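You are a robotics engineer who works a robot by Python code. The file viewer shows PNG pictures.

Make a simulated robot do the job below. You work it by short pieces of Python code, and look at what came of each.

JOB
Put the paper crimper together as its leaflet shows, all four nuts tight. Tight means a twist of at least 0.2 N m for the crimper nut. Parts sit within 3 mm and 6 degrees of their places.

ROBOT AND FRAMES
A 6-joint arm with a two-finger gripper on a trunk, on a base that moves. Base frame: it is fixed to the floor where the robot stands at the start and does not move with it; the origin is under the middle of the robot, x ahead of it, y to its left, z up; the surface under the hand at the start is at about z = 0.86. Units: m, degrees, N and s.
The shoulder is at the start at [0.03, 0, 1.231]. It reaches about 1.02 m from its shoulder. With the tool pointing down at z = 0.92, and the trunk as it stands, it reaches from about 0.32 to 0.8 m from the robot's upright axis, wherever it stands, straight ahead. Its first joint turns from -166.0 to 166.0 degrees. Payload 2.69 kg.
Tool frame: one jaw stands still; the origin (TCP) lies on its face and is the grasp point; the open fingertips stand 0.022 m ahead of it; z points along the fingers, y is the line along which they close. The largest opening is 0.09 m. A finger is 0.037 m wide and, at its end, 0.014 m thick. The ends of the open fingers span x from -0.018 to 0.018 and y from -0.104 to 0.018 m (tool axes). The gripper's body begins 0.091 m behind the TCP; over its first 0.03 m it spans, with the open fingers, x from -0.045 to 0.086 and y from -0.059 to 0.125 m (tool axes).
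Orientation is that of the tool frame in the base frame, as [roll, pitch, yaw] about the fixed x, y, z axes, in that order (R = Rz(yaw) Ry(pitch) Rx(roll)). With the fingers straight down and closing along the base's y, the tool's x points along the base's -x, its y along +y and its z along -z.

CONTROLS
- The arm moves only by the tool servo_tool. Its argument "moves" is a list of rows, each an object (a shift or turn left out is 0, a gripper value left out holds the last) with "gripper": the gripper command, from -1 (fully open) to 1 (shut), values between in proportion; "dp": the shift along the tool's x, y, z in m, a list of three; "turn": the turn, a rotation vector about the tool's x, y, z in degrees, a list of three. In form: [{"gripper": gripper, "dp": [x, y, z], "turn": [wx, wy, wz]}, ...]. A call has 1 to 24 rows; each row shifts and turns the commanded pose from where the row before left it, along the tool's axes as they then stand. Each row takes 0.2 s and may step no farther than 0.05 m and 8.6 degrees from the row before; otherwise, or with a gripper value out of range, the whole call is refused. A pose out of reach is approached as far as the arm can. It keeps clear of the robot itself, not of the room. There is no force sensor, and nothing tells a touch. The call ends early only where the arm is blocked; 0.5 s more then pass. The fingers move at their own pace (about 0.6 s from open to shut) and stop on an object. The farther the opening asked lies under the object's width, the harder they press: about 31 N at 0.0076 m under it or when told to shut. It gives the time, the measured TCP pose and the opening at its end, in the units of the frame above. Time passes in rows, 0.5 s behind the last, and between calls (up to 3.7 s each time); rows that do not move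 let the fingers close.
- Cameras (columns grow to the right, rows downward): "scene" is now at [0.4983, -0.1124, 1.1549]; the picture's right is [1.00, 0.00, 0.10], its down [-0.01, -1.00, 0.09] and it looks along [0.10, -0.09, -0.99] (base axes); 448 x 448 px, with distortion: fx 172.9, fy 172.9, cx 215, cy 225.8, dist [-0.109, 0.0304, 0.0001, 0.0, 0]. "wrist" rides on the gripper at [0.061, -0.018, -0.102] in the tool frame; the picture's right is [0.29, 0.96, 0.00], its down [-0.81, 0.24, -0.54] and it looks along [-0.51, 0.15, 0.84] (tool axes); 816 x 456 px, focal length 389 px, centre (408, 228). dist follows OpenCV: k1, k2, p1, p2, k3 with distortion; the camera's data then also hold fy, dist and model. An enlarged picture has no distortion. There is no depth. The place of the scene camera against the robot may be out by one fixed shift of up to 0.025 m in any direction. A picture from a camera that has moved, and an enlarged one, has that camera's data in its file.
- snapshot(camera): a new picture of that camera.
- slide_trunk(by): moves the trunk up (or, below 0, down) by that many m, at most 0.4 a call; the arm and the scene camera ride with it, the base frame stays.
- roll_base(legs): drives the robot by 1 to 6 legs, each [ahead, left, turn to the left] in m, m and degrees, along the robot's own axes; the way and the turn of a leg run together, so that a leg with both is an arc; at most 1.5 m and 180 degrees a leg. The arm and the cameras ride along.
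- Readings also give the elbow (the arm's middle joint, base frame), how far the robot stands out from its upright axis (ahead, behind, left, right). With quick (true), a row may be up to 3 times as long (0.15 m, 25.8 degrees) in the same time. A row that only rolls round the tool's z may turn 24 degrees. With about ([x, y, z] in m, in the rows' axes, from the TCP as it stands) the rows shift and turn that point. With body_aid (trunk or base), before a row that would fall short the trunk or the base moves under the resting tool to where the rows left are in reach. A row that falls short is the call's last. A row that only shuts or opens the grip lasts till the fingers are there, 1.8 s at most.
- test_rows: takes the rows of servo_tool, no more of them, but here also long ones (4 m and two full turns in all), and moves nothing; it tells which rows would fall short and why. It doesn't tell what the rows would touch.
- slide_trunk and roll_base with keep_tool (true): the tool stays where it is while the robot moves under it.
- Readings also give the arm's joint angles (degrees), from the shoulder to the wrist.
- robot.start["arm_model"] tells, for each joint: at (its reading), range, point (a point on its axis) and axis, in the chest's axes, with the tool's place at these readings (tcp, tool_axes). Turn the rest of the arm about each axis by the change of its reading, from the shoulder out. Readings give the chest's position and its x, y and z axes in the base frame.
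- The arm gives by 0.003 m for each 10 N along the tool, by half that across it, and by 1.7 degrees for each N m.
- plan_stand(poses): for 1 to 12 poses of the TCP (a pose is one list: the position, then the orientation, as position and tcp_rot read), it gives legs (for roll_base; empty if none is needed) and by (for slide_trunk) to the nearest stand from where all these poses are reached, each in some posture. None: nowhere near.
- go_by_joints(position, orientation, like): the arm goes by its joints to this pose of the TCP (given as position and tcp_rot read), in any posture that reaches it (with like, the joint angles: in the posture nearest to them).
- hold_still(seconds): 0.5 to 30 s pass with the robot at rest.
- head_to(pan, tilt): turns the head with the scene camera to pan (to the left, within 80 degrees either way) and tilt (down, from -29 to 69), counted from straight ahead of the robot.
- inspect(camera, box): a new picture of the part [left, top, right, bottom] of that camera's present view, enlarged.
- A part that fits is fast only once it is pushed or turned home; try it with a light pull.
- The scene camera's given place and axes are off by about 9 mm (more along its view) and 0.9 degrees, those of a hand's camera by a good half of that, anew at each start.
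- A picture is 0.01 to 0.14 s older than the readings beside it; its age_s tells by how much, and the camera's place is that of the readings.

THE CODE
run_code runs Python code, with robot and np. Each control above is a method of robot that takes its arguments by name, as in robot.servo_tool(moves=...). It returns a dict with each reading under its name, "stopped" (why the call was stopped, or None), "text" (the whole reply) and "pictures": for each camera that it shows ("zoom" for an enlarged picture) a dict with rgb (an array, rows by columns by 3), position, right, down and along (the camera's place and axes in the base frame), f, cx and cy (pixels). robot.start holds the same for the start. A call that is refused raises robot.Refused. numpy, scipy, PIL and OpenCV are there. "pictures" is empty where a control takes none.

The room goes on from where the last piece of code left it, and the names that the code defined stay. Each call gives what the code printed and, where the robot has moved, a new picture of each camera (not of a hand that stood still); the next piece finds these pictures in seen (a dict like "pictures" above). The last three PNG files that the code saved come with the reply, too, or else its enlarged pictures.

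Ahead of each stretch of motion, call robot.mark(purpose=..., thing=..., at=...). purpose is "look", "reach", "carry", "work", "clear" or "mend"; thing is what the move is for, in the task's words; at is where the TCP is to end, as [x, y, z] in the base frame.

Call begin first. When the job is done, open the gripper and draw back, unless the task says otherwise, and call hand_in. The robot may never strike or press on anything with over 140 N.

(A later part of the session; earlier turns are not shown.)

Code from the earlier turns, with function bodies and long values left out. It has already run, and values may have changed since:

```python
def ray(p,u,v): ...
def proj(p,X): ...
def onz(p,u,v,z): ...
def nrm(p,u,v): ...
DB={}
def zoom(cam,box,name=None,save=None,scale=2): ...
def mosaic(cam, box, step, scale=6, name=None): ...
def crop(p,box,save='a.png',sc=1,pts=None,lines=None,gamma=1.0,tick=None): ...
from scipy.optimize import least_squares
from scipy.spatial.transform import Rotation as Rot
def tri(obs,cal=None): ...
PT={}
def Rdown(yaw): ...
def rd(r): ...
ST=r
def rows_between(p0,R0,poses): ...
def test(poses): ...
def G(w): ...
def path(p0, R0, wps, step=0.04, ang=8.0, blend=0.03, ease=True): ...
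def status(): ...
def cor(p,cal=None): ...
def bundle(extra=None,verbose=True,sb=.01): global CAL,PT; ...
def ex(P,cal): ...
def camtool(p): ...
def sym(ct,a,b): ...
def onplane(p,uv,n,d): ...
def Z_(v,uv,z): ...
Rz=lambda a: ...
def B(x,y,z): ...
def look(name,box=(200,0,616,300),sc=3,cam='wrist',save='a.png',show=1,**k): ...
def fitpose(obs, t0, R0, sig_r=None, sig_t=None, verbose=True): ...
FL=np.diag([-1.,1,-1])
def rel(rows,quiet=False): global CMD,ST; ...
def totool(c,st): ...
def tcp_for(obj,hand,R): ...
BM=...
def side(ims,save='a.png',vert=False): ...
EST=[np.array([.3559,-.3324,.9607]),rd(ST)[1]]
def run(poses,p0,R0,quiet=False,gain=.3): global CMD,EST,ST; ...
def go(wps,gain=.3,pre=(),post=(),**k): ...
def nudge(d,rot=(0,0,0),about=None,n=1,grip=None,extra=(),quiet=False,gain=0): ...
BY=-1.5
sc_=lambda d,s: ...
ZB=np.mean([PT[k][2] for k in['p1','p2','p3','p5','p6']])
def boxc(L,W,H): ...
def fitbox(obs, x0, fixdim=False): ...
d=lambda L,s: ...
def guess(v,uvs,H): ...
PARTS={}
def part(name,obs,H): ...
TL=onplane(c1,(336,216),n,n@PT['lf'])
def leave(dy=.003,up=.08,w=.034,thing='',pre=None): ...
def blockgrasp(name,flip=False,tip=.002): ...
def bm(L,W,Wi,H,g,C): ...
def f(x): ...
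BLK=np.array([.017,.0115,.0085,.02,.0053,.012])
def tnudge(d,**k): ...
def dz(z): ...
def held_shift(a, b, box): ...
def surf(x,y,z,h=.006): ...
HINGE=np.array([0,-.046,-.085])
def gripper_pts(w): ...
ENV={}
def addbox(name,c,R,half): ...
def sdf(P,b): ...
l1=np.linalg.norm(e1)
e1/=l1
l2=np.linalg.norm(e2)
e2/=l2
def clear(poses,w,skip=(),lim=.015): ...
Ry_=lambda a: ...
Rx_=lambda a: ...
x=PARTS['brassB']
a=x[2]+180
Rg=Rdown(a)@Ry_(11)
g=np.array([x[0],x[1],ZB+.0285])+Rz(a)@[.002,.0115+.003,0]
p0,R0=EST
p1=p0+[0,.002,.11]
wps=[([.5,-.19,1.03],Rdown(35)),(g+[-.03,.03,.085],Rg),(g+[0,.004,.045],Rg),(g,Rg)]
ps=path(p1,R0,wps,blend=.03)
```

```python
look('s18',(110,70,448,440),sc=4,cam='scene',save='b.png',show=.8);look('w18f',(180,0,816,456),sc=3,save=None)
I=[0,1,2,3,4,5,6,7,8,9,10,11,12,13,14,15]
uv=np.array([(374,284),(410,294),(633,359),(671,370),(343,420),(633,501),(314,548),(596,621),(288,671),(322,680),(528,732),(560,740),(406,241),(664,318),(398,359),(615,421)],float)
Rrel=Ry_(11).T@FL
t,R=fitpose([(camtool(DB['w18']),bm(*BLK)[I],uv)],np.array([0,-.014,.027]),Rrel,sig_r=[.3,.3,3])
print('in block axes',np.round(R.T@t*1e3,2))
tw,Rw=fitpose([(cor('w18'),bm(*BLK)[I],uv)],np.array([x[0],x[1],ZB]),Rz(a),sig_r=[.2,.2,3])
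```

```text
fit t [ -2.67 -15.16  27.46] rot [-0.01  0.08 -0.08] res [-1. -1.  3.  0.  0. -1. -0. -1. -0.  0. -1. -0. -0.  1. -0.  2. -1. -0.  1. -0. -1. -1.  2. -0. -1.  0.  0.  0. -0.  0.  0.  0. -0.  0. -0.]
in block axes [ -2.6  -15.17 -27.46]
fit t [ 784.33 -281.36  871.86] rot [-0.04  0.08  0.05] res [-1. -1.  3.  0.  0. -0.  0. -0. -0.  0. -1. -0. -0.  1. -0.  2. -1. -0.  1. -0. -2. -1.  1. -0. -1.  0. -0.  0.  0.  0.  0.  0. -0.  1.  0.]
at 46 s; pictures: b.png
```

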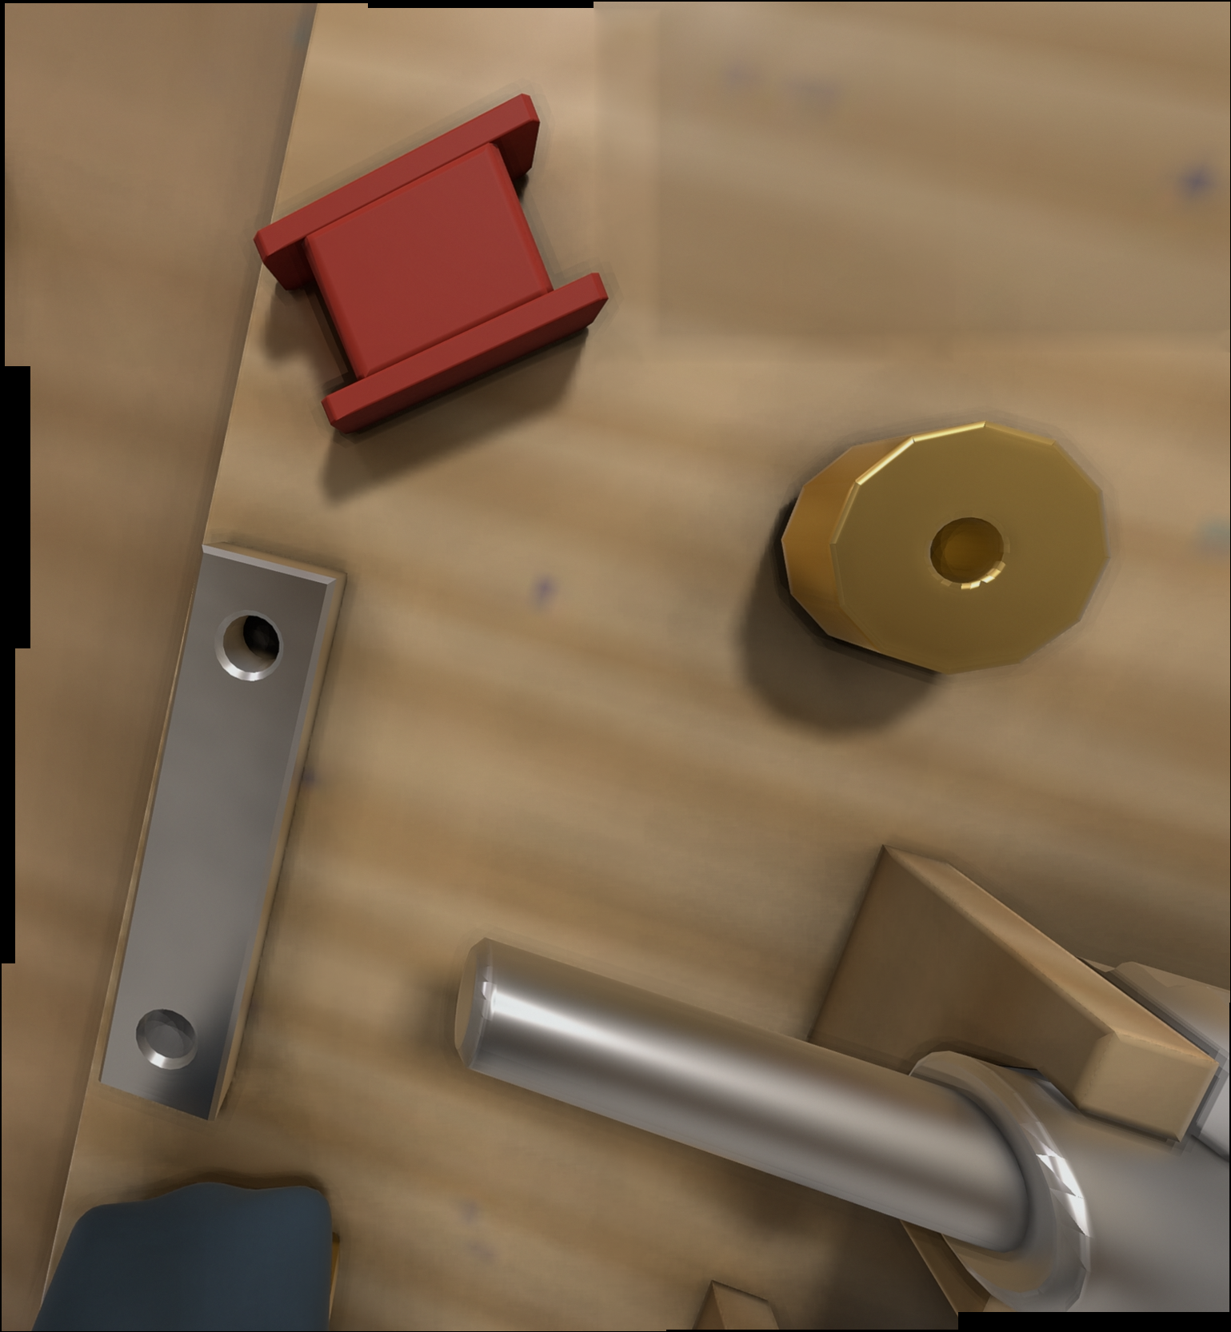

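```python
nudge(EST[1]@np.array([0,-.0038,0])+[0,0,-.0012],grip=G(.03),extra=[([0,0,0],1)])
m=look('w19',(260,60,480,300),sc=4)
```

```text
t 46.5 p [ 0.7734 -0.2784  0.8978] rot [179.8, -10.9, -78.4] open 0.0225 J [17.7, 82.6, 0.0, 30.3, -10.9, 62.2, -114.6]
  err mm [-1.8  1.6  0.1] deg [0.04 0.18 0.01]
at 47 s; pictures: scene, wrist, a.png
```

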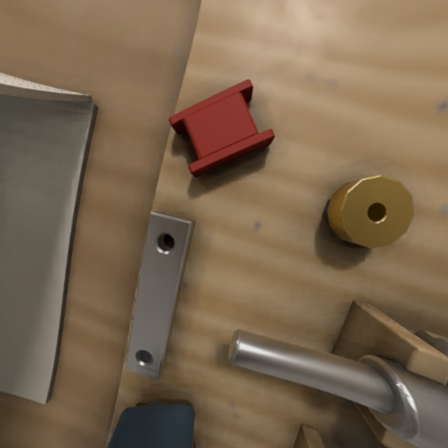

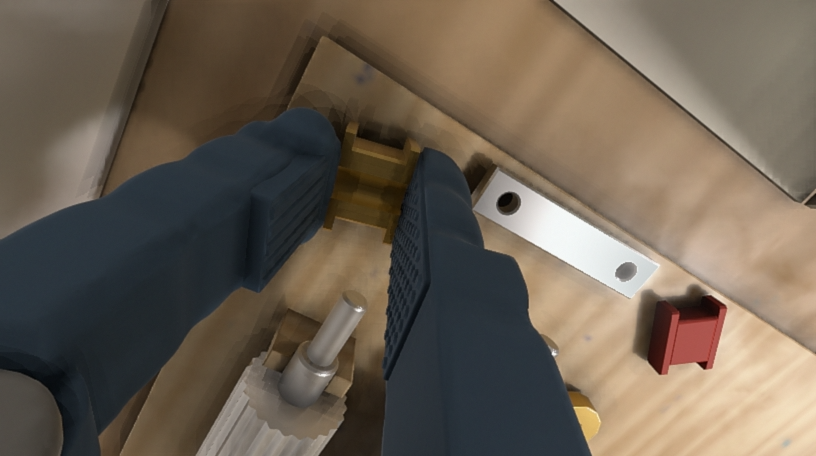

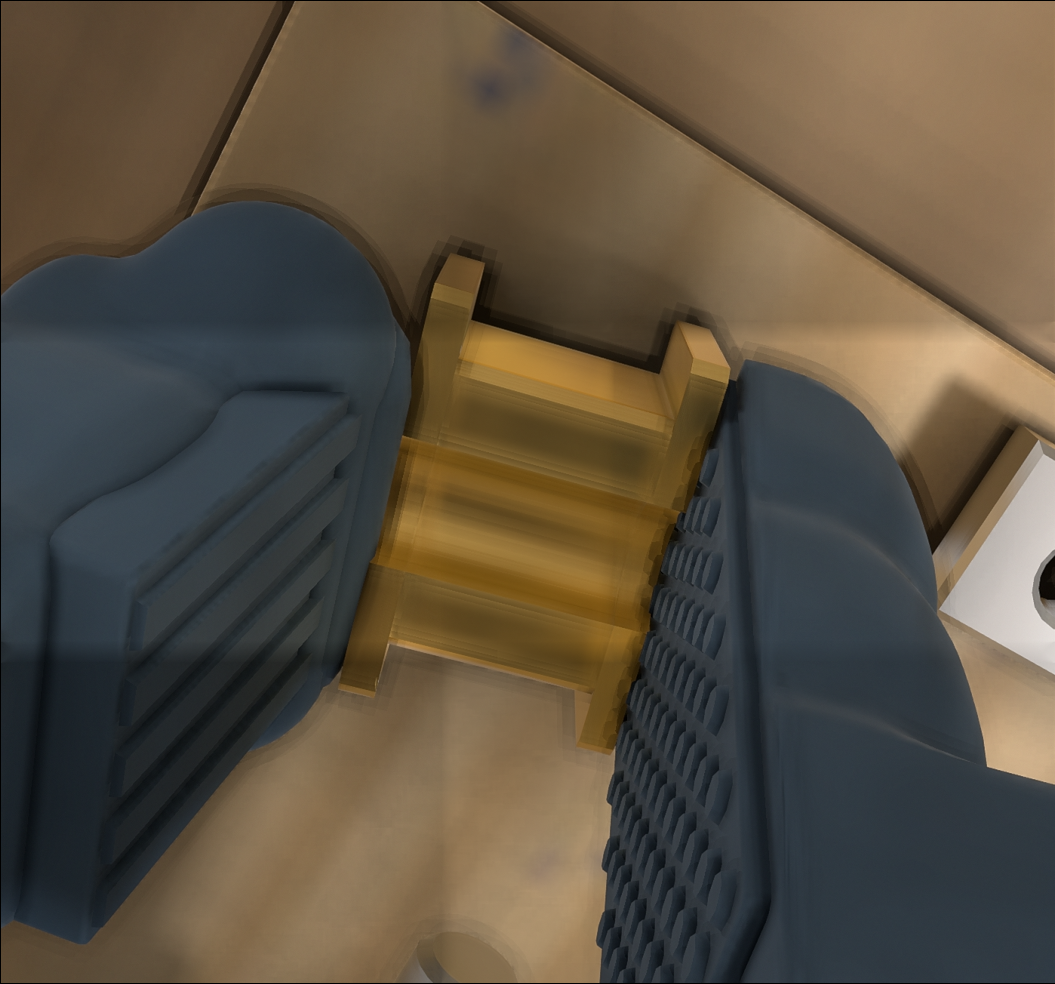

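```python
I2=[0,1,2,3,4,6,8,9,10,11,12,13,14,15]
uv=np.array([(431,297),(468,307),(690,373),(728,382),(401,436),(371,562),(340,686),(375,694),(578,744),(611,752),(449,253),(710,329),(455,374),(670,433)],float)
hand,Rh=fitpose([(camtool(DB['w19']),bm(*BLK)[I2],uv)],np.array([-.003,-.0115,.026]),Rrel,sig_r=[1,1,1])
Rb=Rdown(BY)@Ry_(11)
tgt=tcp_for(B(0,-.08,.105+.004),hand,Rb);print(tgt)
p,R=EST
wps=[(p+[-.003,.008,.05],R),(p+[-.06,.04,.115],R),([.5,-.27,1.06],Rdown(40)@Ry_(11)),(tgt+[0.0,0,.045],Rb),(tgt,Rb)]
ps=path(p,R,wps,blend=.03);print(len(ps),clear(ps,.023,skip=('brassB','board','bench'),lim=.025))
```

```text
fit t [ -2.26 -11.2   26.76] rot [ 1.15 -0.11  0.15] res [-0.  0.  3.  2. -0. -1. -1.  0. -3. -1. -3.  1. -1. -1.  1.  0.  0. -1.  2. -0.  2.  0. -1.  0. -0. -0.  1.  1.  2. -0.  0.]
[ 0.3824 -0.3289  1.0117]
19 frameR-fixed 6.4@18; rodRN-fixed 10.5@18; rodRF-fixed 10.7@18; rodRF-moving 11.1@18; rodRN-moving 15.0@18; R2shaft-fixed 15.3@0; wall-cam 17.4@0; frameR-moving 18.5@18; sB-fixed 19.0@0; R2shaft-moving 19.9@0; wall-moving 24.8@0
at 47 s; pictures: none, as the robot has not moved
```

```python
ENV.pop('brassB')
robot.mark(purpose='carry',thing='second brass bearing block',at=(tgt-[0,0,.094]).tolist())
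go(wps,blend=.03)
m=look('w20',(260,20,480,300),sc=4)
```

```text
t 51.3 p [ 0.3822 -0.3288  1.0118] rot [-179.9, -11.0, 178.2] open 0.0225 J [39.7, 35.9, 0.0, 110.0, -9.9, 43.0, -30.1]
  err mm [-0.2  0.1  0.1] deg [-0.1   0.   -0.28]
at 51 s; pictures: scene, wrist, a.png
```

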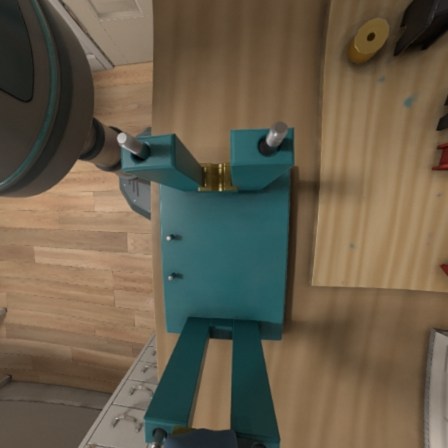

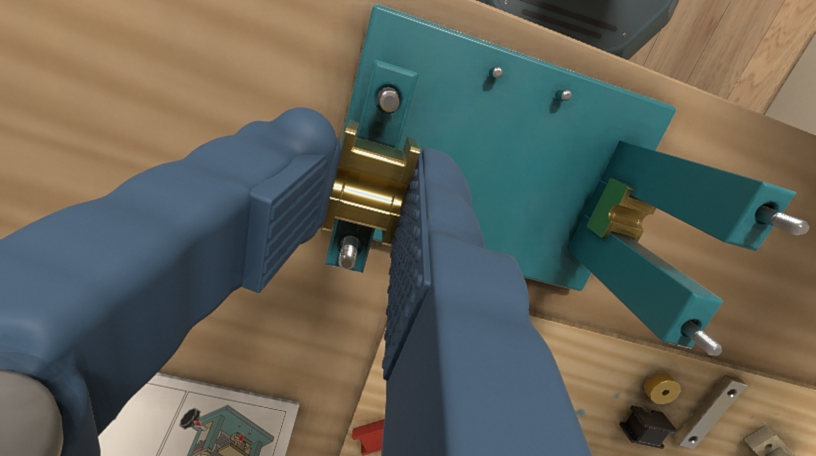

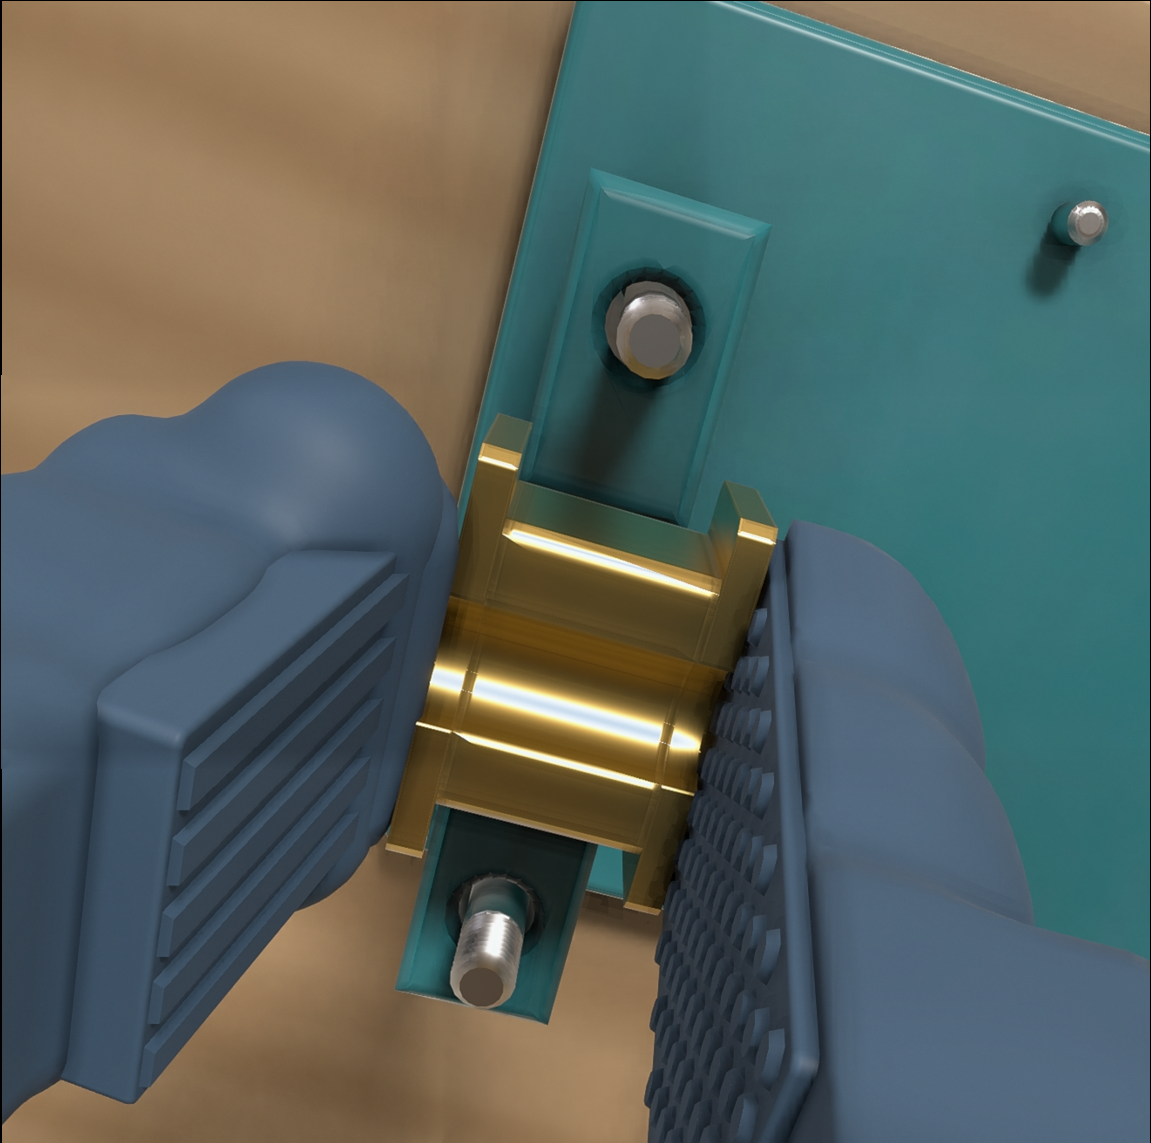

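```python
ct=camtool(DB['w20'])
Mf=np.array([[-39.8,-7.8,-1],[-39.8,7.8,-1],[39.7,-7.7,-.3],[39.7,7.7,-.3],[-29,0,0],[29,0,0]])/1e3
tf,Rf=fitpose([(ct,Mf,[(592,168),(771,226),(397,989),(548,1024),(650,327),(494,916)])],np.array([0,-.011,.03]),Rrel,sig_r=[.3,.3,3])
print('block pred',proj(ct,bm(*BLK)[[0,3,8,12,13]]@Rh.T+hand))
off=Rf.T@(tf-hand);print('offset in frame axes',np.round(off*1e3,2))
```

```text
fit t [ -4.89 -12.07  30.1 ] rot [-0.    0.1  -0.45] res [ 1.  1. -1. -1.  0.  1. -2.  0. -1. -0.  2. -0. -0.  0. -0.]
block pred [[478.8583 456.9981]
 [775.0908 542.3716]
 [386.993  845.2337]
 [498.9696 413.1319]
 [757.0852 488.9496]]
offset in frame axes [ 1.94 -0.88 -3.78]
at 51 s; pictures: none, as the robot has not moved
```

```python
cb=EST[0]+EST[1]@hand
nudge(Rz(BY)@[.00194,-.00088,-.001],(0,0,.45),about=cb,extra=[dz(-.004),dz(-.005),dz(-.005)])
m=look('w21',(260,20,480,300),sc=4,show=.6)
print(held_shift('w20','w21',(470,520,740,820)))
```

```text
t 52.4 p [ 0.3842 -0.3297  0.9965] rot [180.0, -11.1, 178.8] open 0.0225 J [39.6, 37.9, 0.0, 109.6, -10.3, 41.6, -30.1]
  err mm [ 0.   0.1 -0.2] deg [ 0.03  0.1  -0.07]
(0, 0, 0.99)
at 52 s; pictures: scene, wrist, a.png
```

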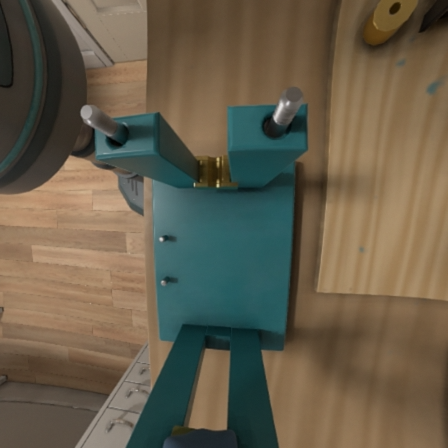

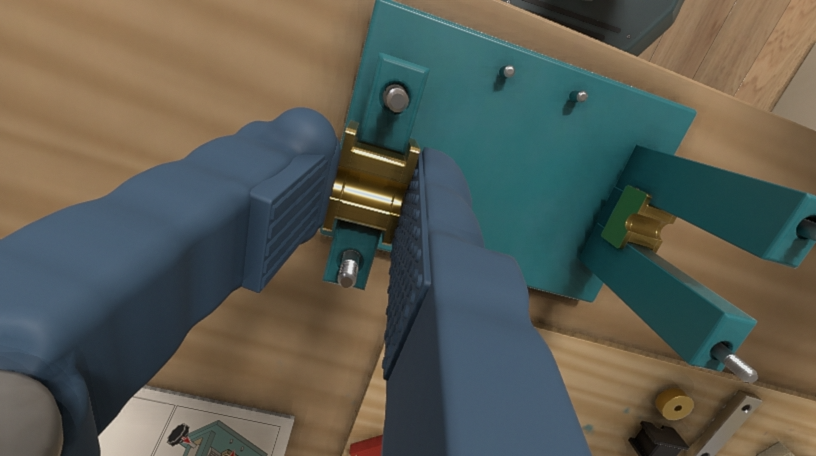

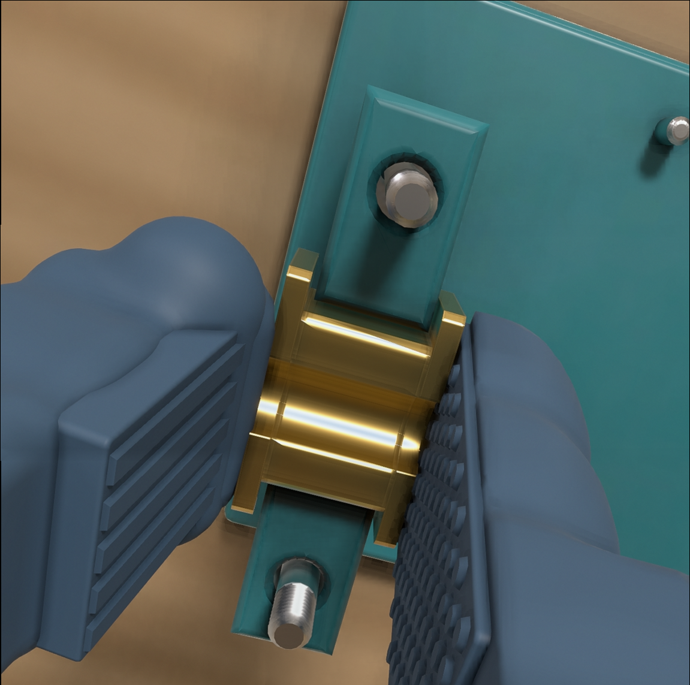

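```python
nudge([0,0,-.072],n=4,extra=[dz(-.0064)])
addbox('brassR',B(0,-.08,.025),Rz(BY),[.017,.0115,.01])
def along(v,uv,A,Bp):
    # closest point on the axis A-B to the pixel's ray: distance from A, and miss
    o,dv=ray(cor(v),*uv);u=(Bp-A)/np.linalg.norm(Bp-A);dv=dv/np.linalg.norm(dv)
    M=np.array([u,-dv]).T;s=np.linalg.lstsq(M,o-A,rcond=None)[0];return round(s[0]*1e3,1),round(np.linalg.norm(A+u*s[0]-o-dv*s[1])*1e3,1)
A_,B_=PT['R1L'],PT['R1R']
print('R1',[along('s2',uv,A_,B_) for uv in[(1848,1064),(1890,1067),(1830,1166),(1893,1169),(1765,1226),(1942,1232),(1727,1568),(1896,1600),(1775,1636),(1835,1643),(1765,1785),(1805,1790)]])
A_,B_=PT['R2L'],PT['R2R']
print('R2',[along('s2',uv,A_,B_) for uv in[(2084,1080),(2128,1083),(2063,1180),(2130,1182),(1998,1239),(2183,1245),(1950,1572),(2130,1607),(2003,1640),(2063,1648),(2000,1732),(2037,1735)]])
print('dia',onz(cor('s18'),486/.8,940/.8,.8975),onz(cor('s18'),470/.8,1068/.8,.8975))
```

```text
t 53.7 p [ 0.3843 -0.3302  0.9194] rot [-179.9, -11.0, 178.8] open 0.0225 J [39.6, 46.9, 0.0, 108.5, -12.4, 33.7, -27.6]
  err mm [ 0.1 -0.4  1.1] deg [-0.07  0.   -0.05]
R1 [(np.float64(-0.7), np.float64(5.0)), (np.float64(0.6), np.float64(4.4)), (np.float64(27.1), np.float64(6.4)), (np.float64(27.8), np.float64(7.7)), (np.float64(44.4), np.float64(20.2)), (np.float64(44.2), np.float64(19.8)), (np.float64(144.9), np.float64(20.2)), (np.float64(144.4), np.float64(19.8)), (np.float64(162.1), np.float64(6.6)), (np.float64(160.2), np.float64(7.6)), (np.float64(206.8), np.float64(4.8)), (np.float64(204.7), np.float64(4.8))]
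R2 [(np.float64(-0.6), np.float64(4.7)), (np.float64(0.8), np.float64(4.3)), (np.float64(27.4), np.float64(6.3)), (np.float64(27.9), np.float64(7.4)), (np.float64(44.7), np.float64(18.8)), (np.float64(44.7), np.float64(19.3)), (np.float64(144.9), np.float64(20.1)), (np.float64(144.5), np.float64(18.9)), (np.float64(161.9), np.float64(6.2)), (np.float64(160.2), np.float64(6.7)), (np.float64(189.2), np.float64(4.2)), (np.float64(187.1), np.float64(3.7))]
dia [ 0.6946 -0.2612  0.8975] [ 0.7075 -0.2599  0.8975]
at 54 s; pictures: scene, wrist
```

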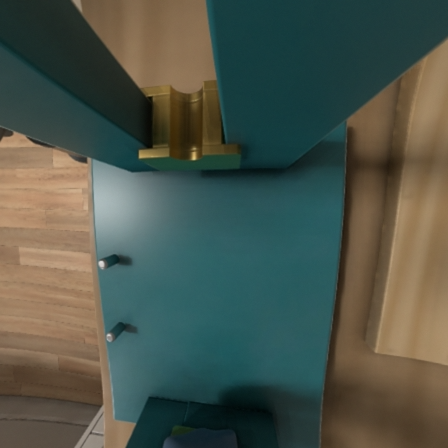

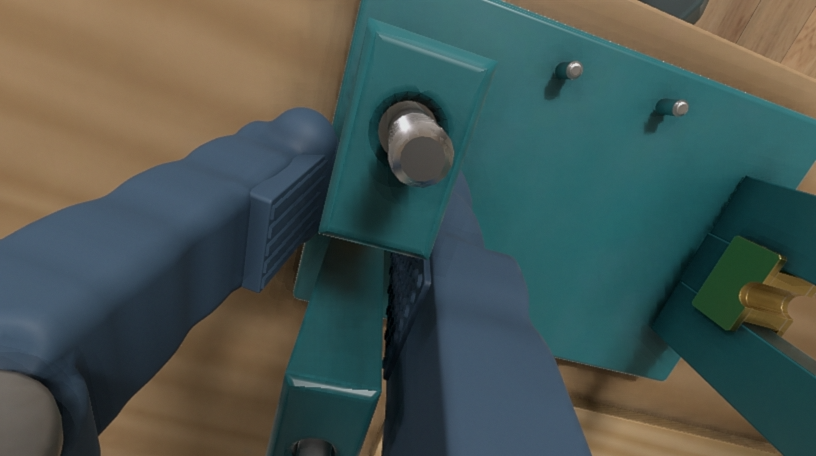

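```python
def rollergrasp(k,shift,zt):
    u=PT[k+'L']-PT[k+'R'];u[2]=0;u/=np.linalg.norm(u);a=np.degrees(np.arctan2(u[1],u[0]));c=PT[k+'L']-u*.0945;c[2]=.8975
    R=Rdown(a);return c+u*shift+R[:,1]*.02+[0,0,zt],R,c
g,Rg,c=rollergrasp('R1',.01,-.001);ty=Rg[:,1]
p0,R0=EST;p1=p0+[0,.002,.11]
wps=[([.5,-.27,1.035],Rdown(35)),(g+ty*.003+[0,0,.1],Rg),(g+ty*.003,Rg)]
ps=path(p1,R0,wps,blend=.04);print(g,len(ps),clear(ps,.05,lim=.02))
print(clear([(B(-.02,.01,.034),Rdown(BY+90))],.05,lim=.03))
```

```text
[ 0.6883 -0.1373  0.8965] 15 R1cradle-fixed 1.0@14; R1-fixed 2.0@13; R2-moving 3.9@14; board-fixed 3.9@14; R1-moving 4.6@14; R1cradle-moving 4.7@14; R2cradle-moving 6.9@14; bench-fixed 10.5@14; board-moving 14.0@14; whiteA-fixed 14.4@14; rodRF-fixed 17.9@0; R1shaft-fixed 18.0@13
rodRF-cam 3.2@0; rodRN-cam 3.2@0; plate-fixed 12.0@0; rodLN-body 19.2@0; rodLF-body 19.2@0; frameR-cam 20.0@0; plate-moving 22.1@0; bench-fixed 24.0@0; frameL-body 24.4@0
at 54 s; pictures: none, as the robot has not moved
```

```python
leave(dy=.002,up=.11,w=.036,thing='second brass bearing block')
robot.mark(purpose='reach',thing='lower roller (long shaft)',at=g.tolist())
wps[0]=wps[0]+(.05,)
go(wps,blend=.04)
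m=look('w22',(100,0,620,400),sc=2.5)
```

```text
t 58.9 p [ 0.6845 -0.1363  0.8981] rot [179.8, -0.2, -93.5] open 0.0499 J [11.7, 62.4, 0.0, 74.2, -0.3, 43.3, -98.2]
  err mm [-0.8  0.9  1.6] deg [-0.19  0.21 -0.26]
at 59 s; pictures: scene, wrist, a.png
```

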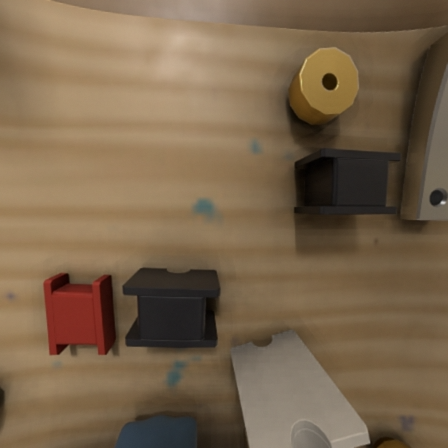

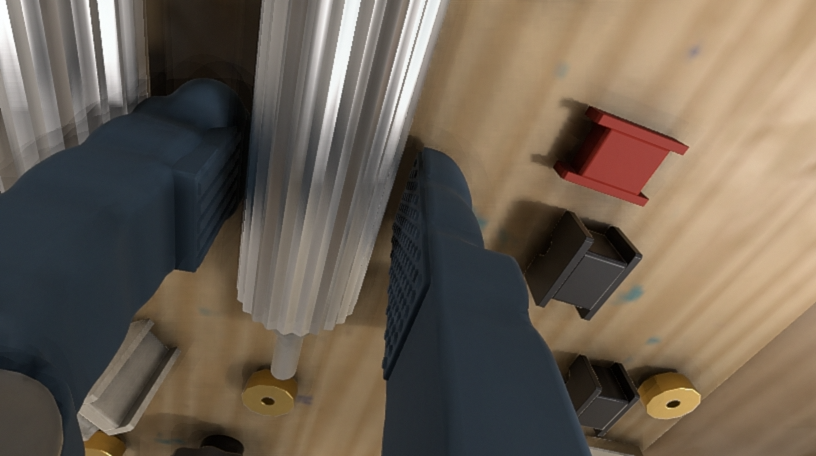

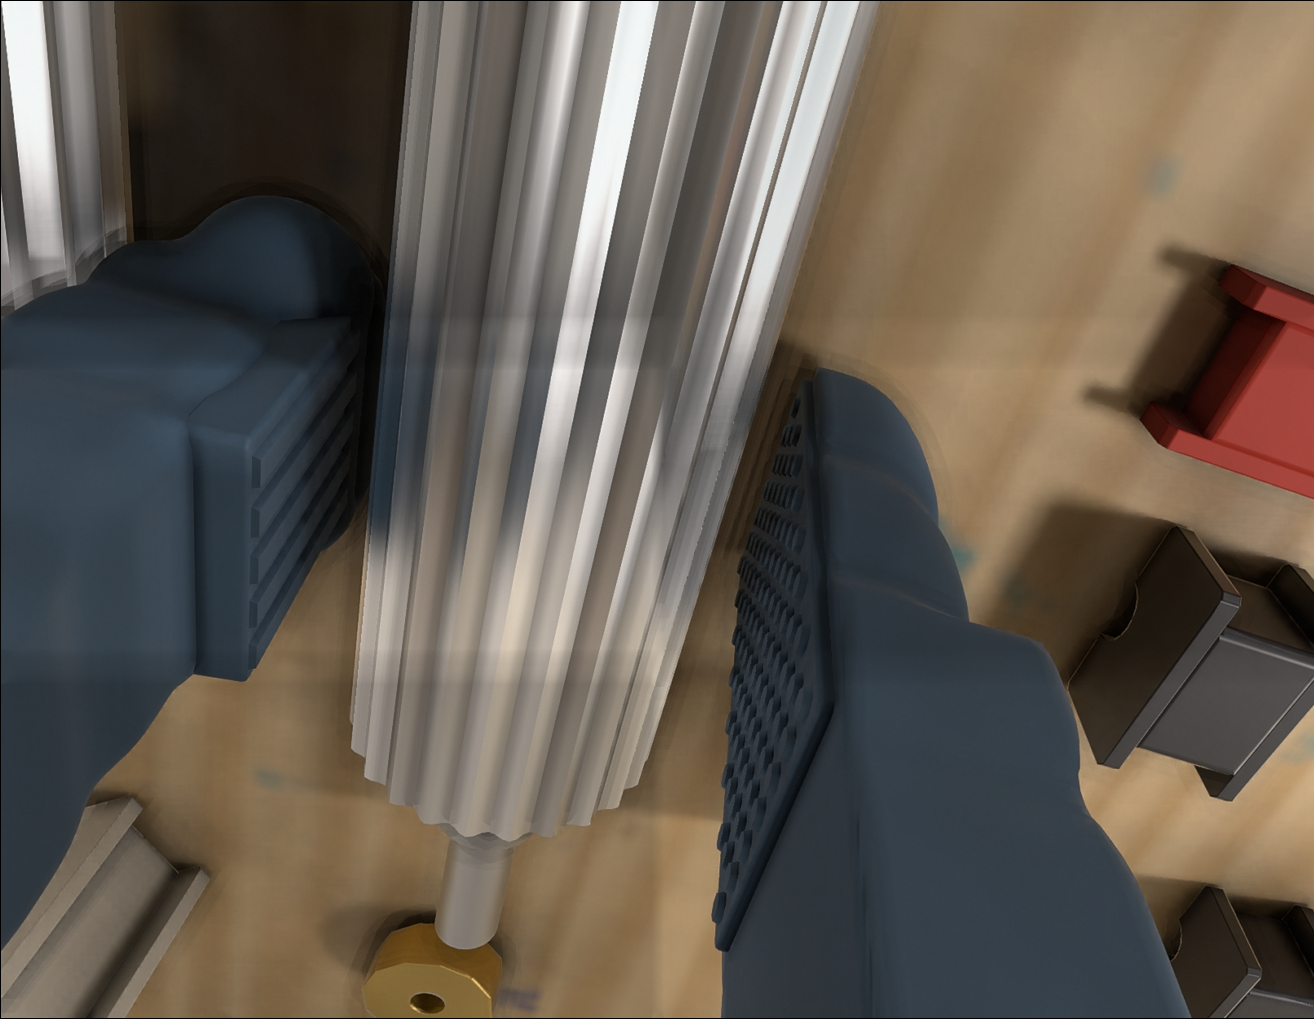

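```python
def fitroller(v,edges,endtop,shafttop,z0,r=.0202):
    ct=camtool(DB[v])
    def f(x):
        A=np.array([0,x[0],x[1]]);u=np.array([1,x[2],0]);u/=np.linalg.norm(u);out=[]
        for uv in edges:
            o,dv=ray(ct,*uv);n=np.cross(u,dv);n/=np.linalg.norm(n);out.append((abs((o-A)@n)-r)*1e3/.2)
        return out+[(x[1]-z0)*1e3/1.5]
    s=least_squares(f,[-.022,z0,0],x_scale=[.001,.001,.01]);y,z,k=s.x
    e=onplane(ct,endtop,[0,0,1],z-r);e2=onplane(ct,shafttop,[0,0,1],z-.0045)
    print('y %.1f z %.1f yaw %.2f res'%(y*1e3,z*1e3,np.degrees(k)),np.round(s.fun,1),'body end',np.round(e*1e3,1),'shaft end',np.round(e2*1e3,1))
    return y,z,k,e[0]+.05,e2[0]+.094
ro=fitroller('w22',[(412,1),(351,730),(882,1),(650,760)],(505,840),(466,948),0)
ct=camtool(DB['w22']);print('nut3',onplane(ct,(427,1002),[0,0,1],.897-.8826),rd(ST)[1].T@(PT['n3']-rd(ST)[0]))
look('s22',(20,30,448,448),sc=4,cam='scene',save=None);look('w22f',(480,60,816,456),sc=3,save=None);
```

```text
y -25.2 z 0.9 yaw -0.44 res [-0.3  0.1 -0.3  0.1  0.6] body end [-39.1 -20.6 -19.3] shaft end [-84.3 -24.   -3.6]
nut3 [-0.1296 -0.0308  0.0144] [-0.1293 -0.0293  0.015 ]
at 59 s; pictures: 457_zoom.png, 458_zoom.png, 459_zoom.png
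```

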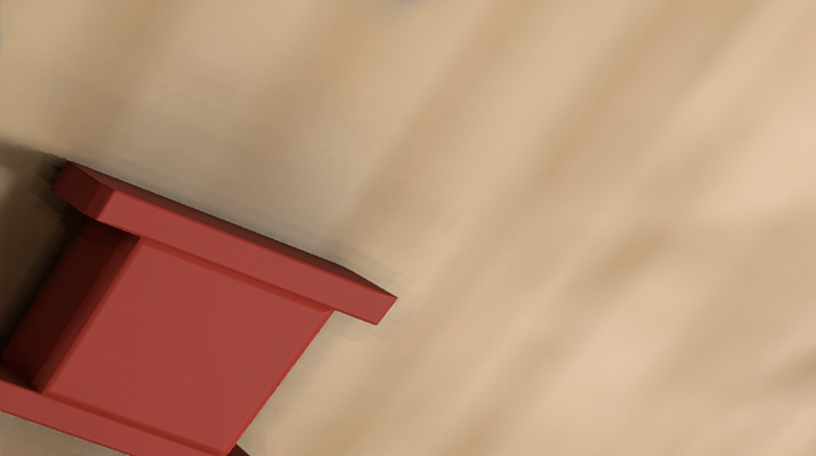

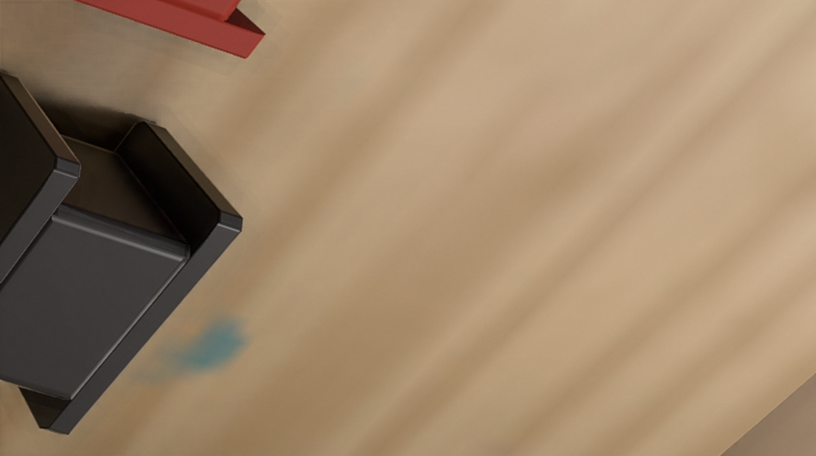

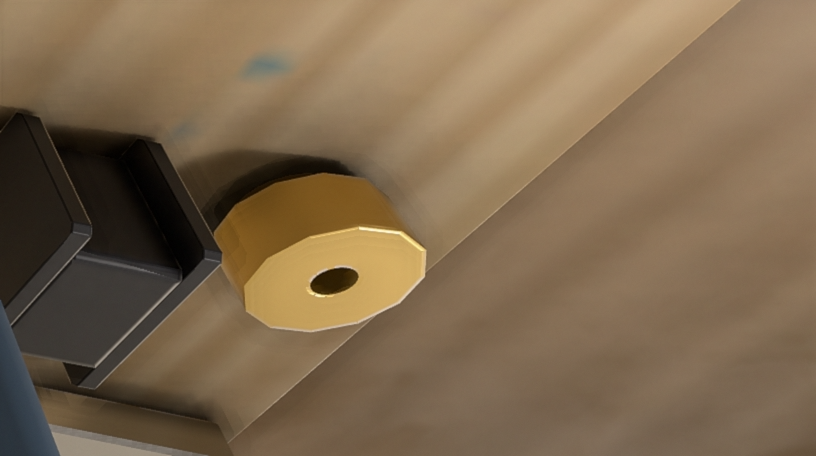

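```python
nudge(EST[1]@np.array([0,-.0049,.002]),(0,0,.4),grip=G(.046),extra=[([0,0,0],1)])
m=look('w23',(200,0,500,400),sc=2.5)
```

```text
t 60.0 p [ 0.6885 -0.138   0.8941] rot [180.0, -0.1, -92.8] open 0.0376 J [11.7, 63.3, 0.0, 72.8, -0.2, 43.7, -98.7]
  err mm [-1.5 -0.8 -0.9] deg [-0.04 -0.06  0.12]
at 60 s; pictures: scene, wrist, a.png
```

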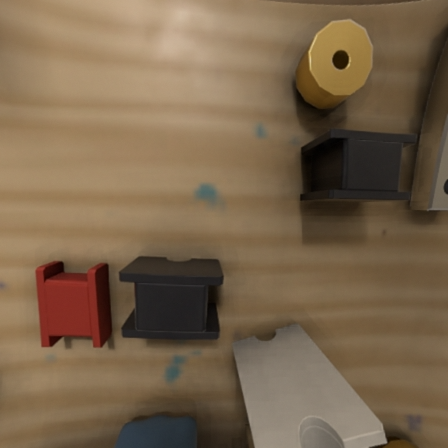

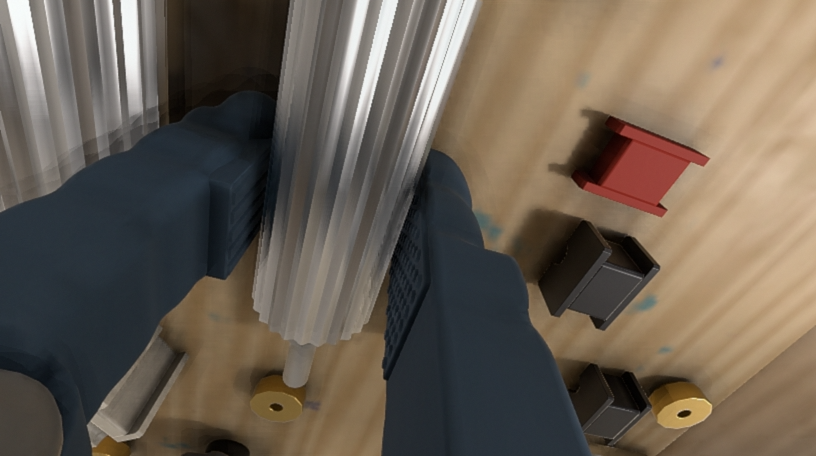

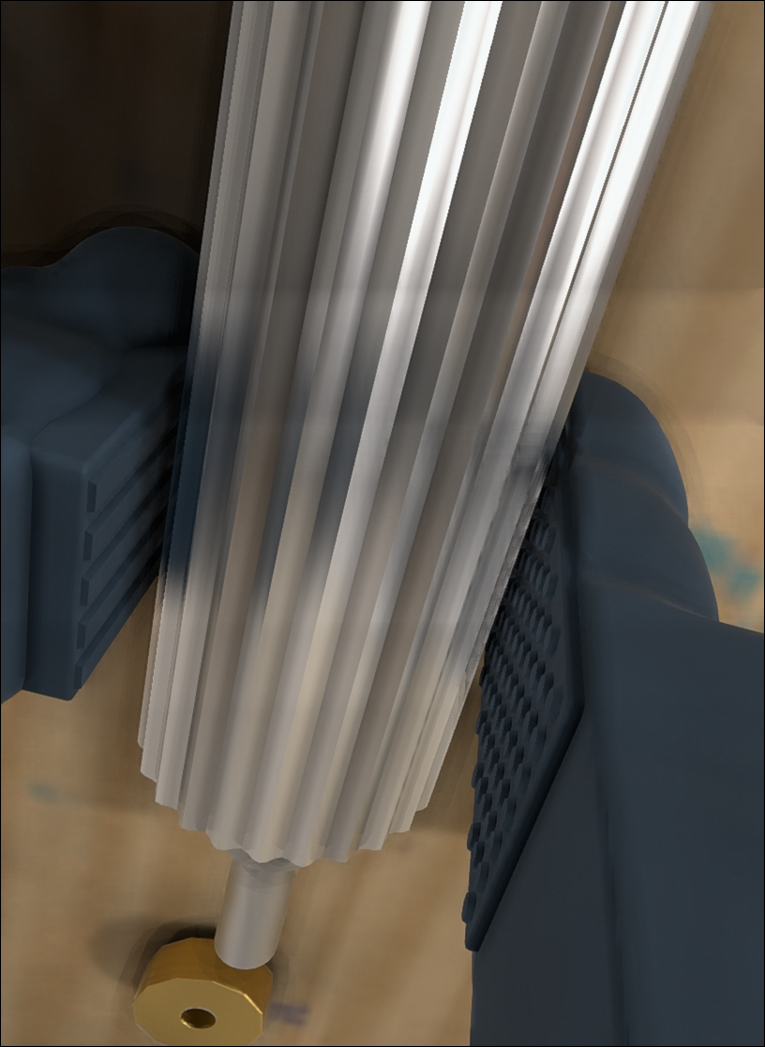

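```python
ro=fitroller('w23',[(233,1),(138,735),(712,1),(430,800)],(300,866),(243,969),-.001)
hand=np.array([(ro[3]+ro[4])/2,ro[0],ro[1]]);Rb=Rdown(BY+90)
tgt=tcp_for(B(0,0,.105+.008),hand,Rb);print(hand,tgt)
p,R=EST
for k in('R1','R1shaft'): ENV.pop(k)
robot.mark(purpose='carry',thing='lower roller (long shaft)',at=(tgt-[0,0,.078]).tolist())
go([(p+[0,0,.08],R),([.52,-.2,1.04],Rb),(tgt+[0.0,0,.05],Rb),(tgt,Rb)],blend=.03,step=.035)
m=look('w24',(100,130,560,456),sc=3)
```

```text
y -19.3 z -1.3 yaw 0.19 res [-0.6  0.6 -0.5  0.5 -0.2] body end [-39.5 -14.6 -21.5] shaft end [-85.2 -19.   -5.8]
[ 0.0096 -0.0193 -0.0013] [ 0.3622 -0.2499  0.9877]
t 63.5 p [ 0.3597 -0.2506  0.9869] rot [179.8, -0.1, -91.2] open 0.0372 J [37.1, 30.4, 0.0, 128.3, -0.3, 21.3, -125.5]
  err mm [-2.5 -0.7 -0.8] deg [-0.1  0.2  0.3]
at 63 s; pictures: scene, wrist, a.png
```

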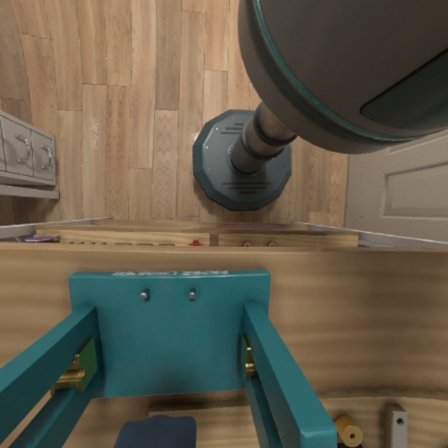

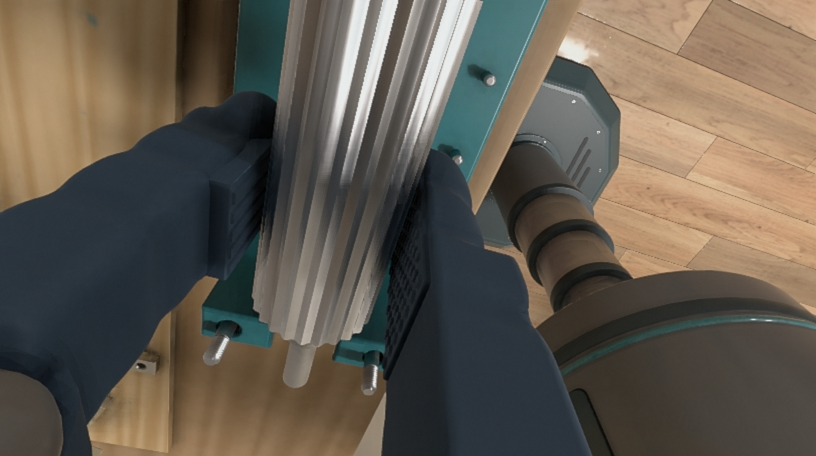

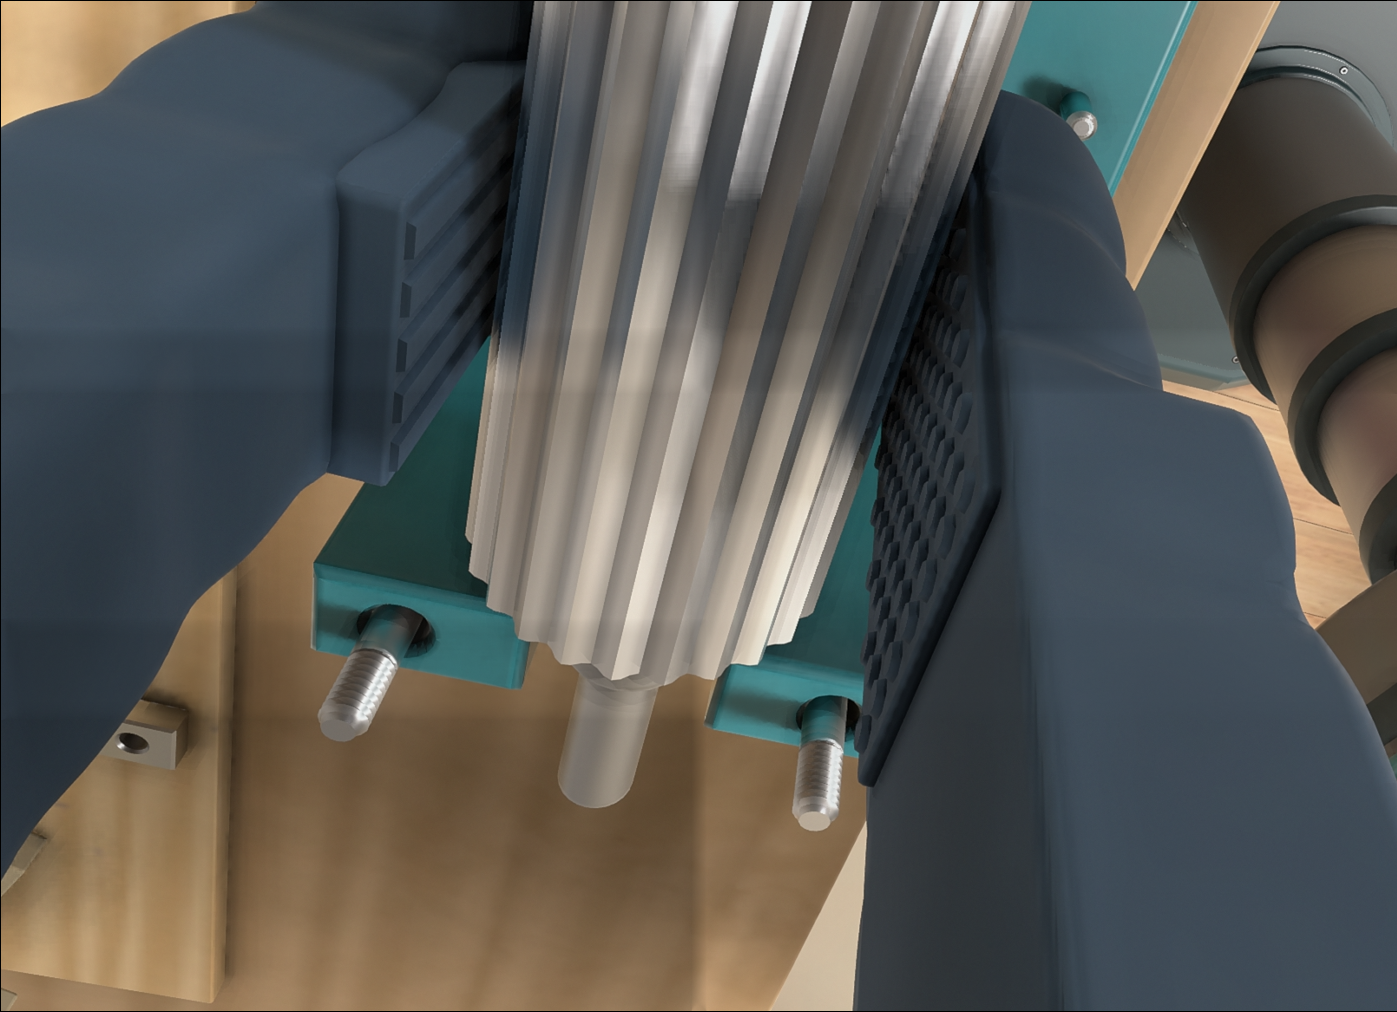

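```python
ct=camtool(DB['w24']);c1=camtool(seen['wrist'])
Rrel=Rdown(90).T
tb,Rb_=fitpose([(ct,[BM['LF'],BM['LN'],BM['pL']],[(340,730),(814,820),(1084,126)]),(c1,[BM['pR']],[(490.3,80.3)])],np.array([.01,-.019,.112]),Rrel,sig_r=[.25,.25,3])
print('roller centre in base axes',np.round(Rb_.T@(hand-tb)*1e3,2))
print('shaft end',np.round(Rb_.T@(onplane(ct,(591,807),[0,0,1],hand[2]-.0045)-tb)*1e3,1),'body end',np.round(Rb_.T@(onplane(ct,(660,684),[0,0,1],hand[2]-.0197)-tb)*1e3,1))
print('frame',[np.round(Rb_.T@(onplane(ct,uv,Rb_[:,2],Rb_[:,2]@tb+.1047)-tb)*1e3,1) for uv in[(314,563),(312,649),(521,689),(705,725)]])
```

```text
fit t [  8.18 -21.09 110.74] rot [ 0.04  0.   -0.31] res [-0.  1. -0. -1.  1.  0. -0.  0.  0.  0. -0.]
roller centre in base axes [ -1.69  -1.47 112.  ]
shaft end [ -1.4  93.3 116.5] body end [ -6.2  48.4 131.7]
frame [array([ 39.4,  71.7, 104.7]), array([ 39.4,  87.9, 104.7]), array([ 11.9,  87.7, 104.7]), array([-13.6,  87.7, 104.7])]
at 63 s; pictures: none, as the robot has not moved
```

```python
cb=EST[0]+EST[1]@hand
nudge(Rz(BY)@[.0016,.0013,-.005],(0,0,.35),about=cb,extra=[dz(-.02),dz(-.022),dz(-.018),dz(-.008),dz(-.0038)])
m=look('w25',(100,130,560,456),sc=3,show=.7)
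```

```text
t 65.0 p [ 0.3626 -0.2485  0.9111] rot [179.9, -0.1, -91.2] open 0.0374 J [36.7, 41.4, 0.0, 126.8, -0.4, 11.7, -125.1]
  err mm [-0.4  0.5  0.4] deg [-0.07  0.04 -0.14]
at 65 s; pictures: scene, wrist, a.png
```

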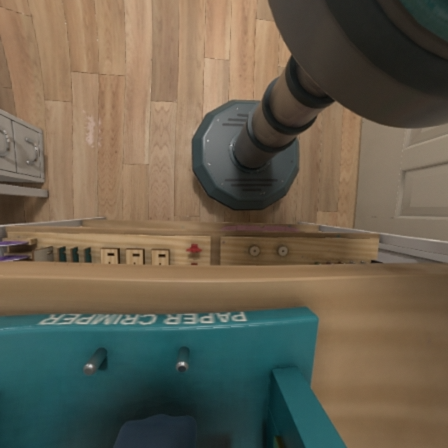

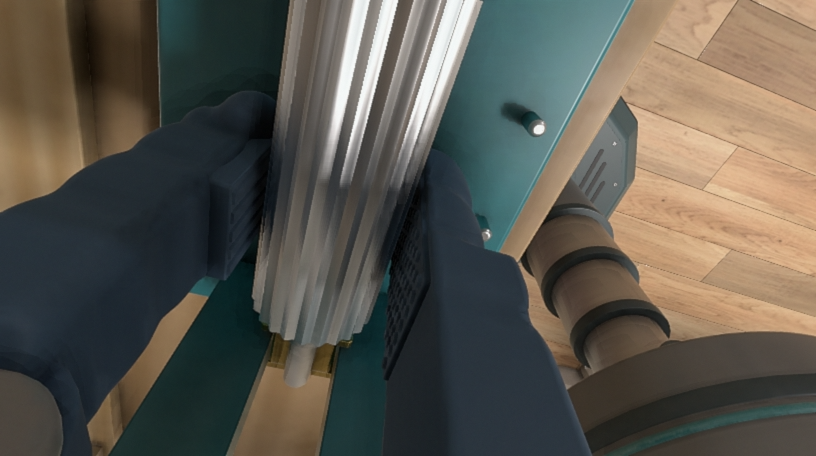

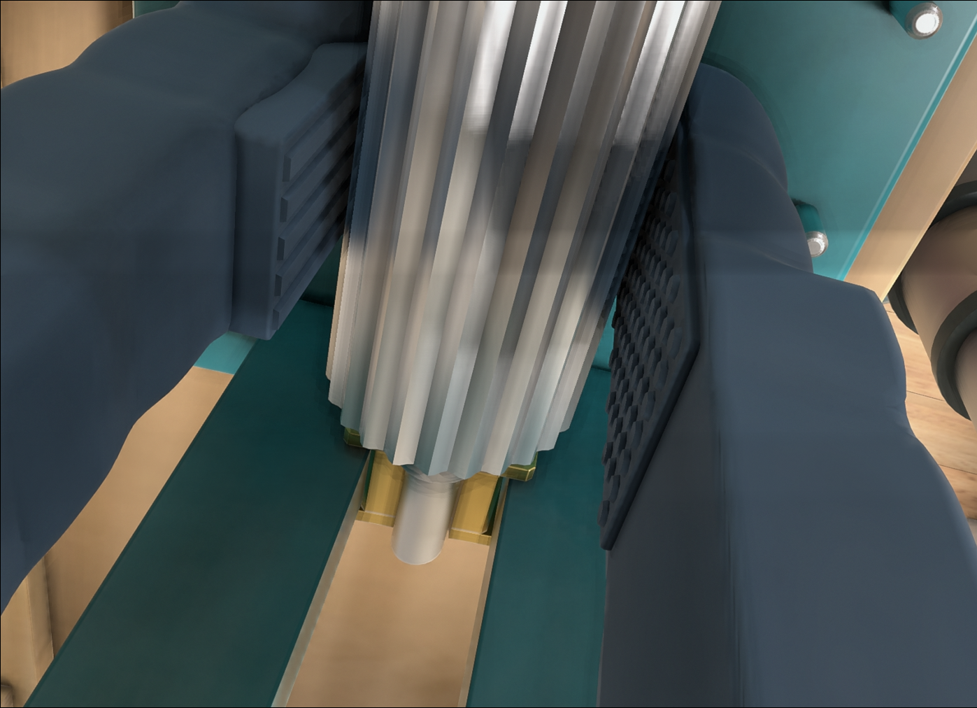

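```python
addbox('roll1',B(0,0,.035),Rz(BY),[.02,.05,.02]);addbox('shaft1',B(0,-.009,.035),Rz(BY),[.005,.103,.005])
g,Rg=blockgrasp('whiteA',flip=True,tip=.019);ty=Rg[:,1]
p0,R0=EST;p1=p0+R0[:,1]*.002+[0,0,.115]
wps=[([.48,-.2,1.03],Rdown(93),.036),(g+ty*.003+[0,0,.09],Rg),(g+ty*.003,Rg)]
ps=path(p1,R0,wps,blend=.04);c_=clear(ps,.04,lim=.015);print(g,len(ps),c_)
```

```text
[ 0.6396 -0.0822  0.9116] 12 blackB-fixed 1.5@11; whiteA-fixed 3.0@10; R1cradle-moving 6.3@11; whiteA-moving 14.0@11
at 65 s; pictures: none, as the robot has not moved
```

```python
g,Rg=blockgrasp('whiteA',flip=True,tip=.0215);g=g-Rg[:,0]*.003
wps=[([.48,-.2,1.03],Rdown(93),.036),(g+ty*.003+[0,0,.09],Rg),(g+ty*.003,Rg)]
print(clear(path(p1,R0,wps,blend=.04),.036,lim=.015))
leave(dy=.002,up=.115,w=.048,thing='lower roller')
robot.mark(purpose='reach',thing='white middle block',at=g.tolist())
go(wps,blend=.04)
m=look('w26',(260,60,480,300),sc=4)
```

```text
whiteA-fixed 3.0@11; blackB-fixed 4.7@11; R1cradle-moving 8.6@11; whiteA-moving 10.0@11
t 69.7 p [ 0.6373 -0.0788  0.9146] rot [-179.8, 0.3, -80.1] open 0.0365 J [7.5, 54.6, 0.0, 89.0, 0.6, 36.1, -107.9]
  err mm [1.2 1.  0.5] deg [ 0.33 -0.15  0.04]
at 70 s; pictures: scene, wrist, a.png
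```

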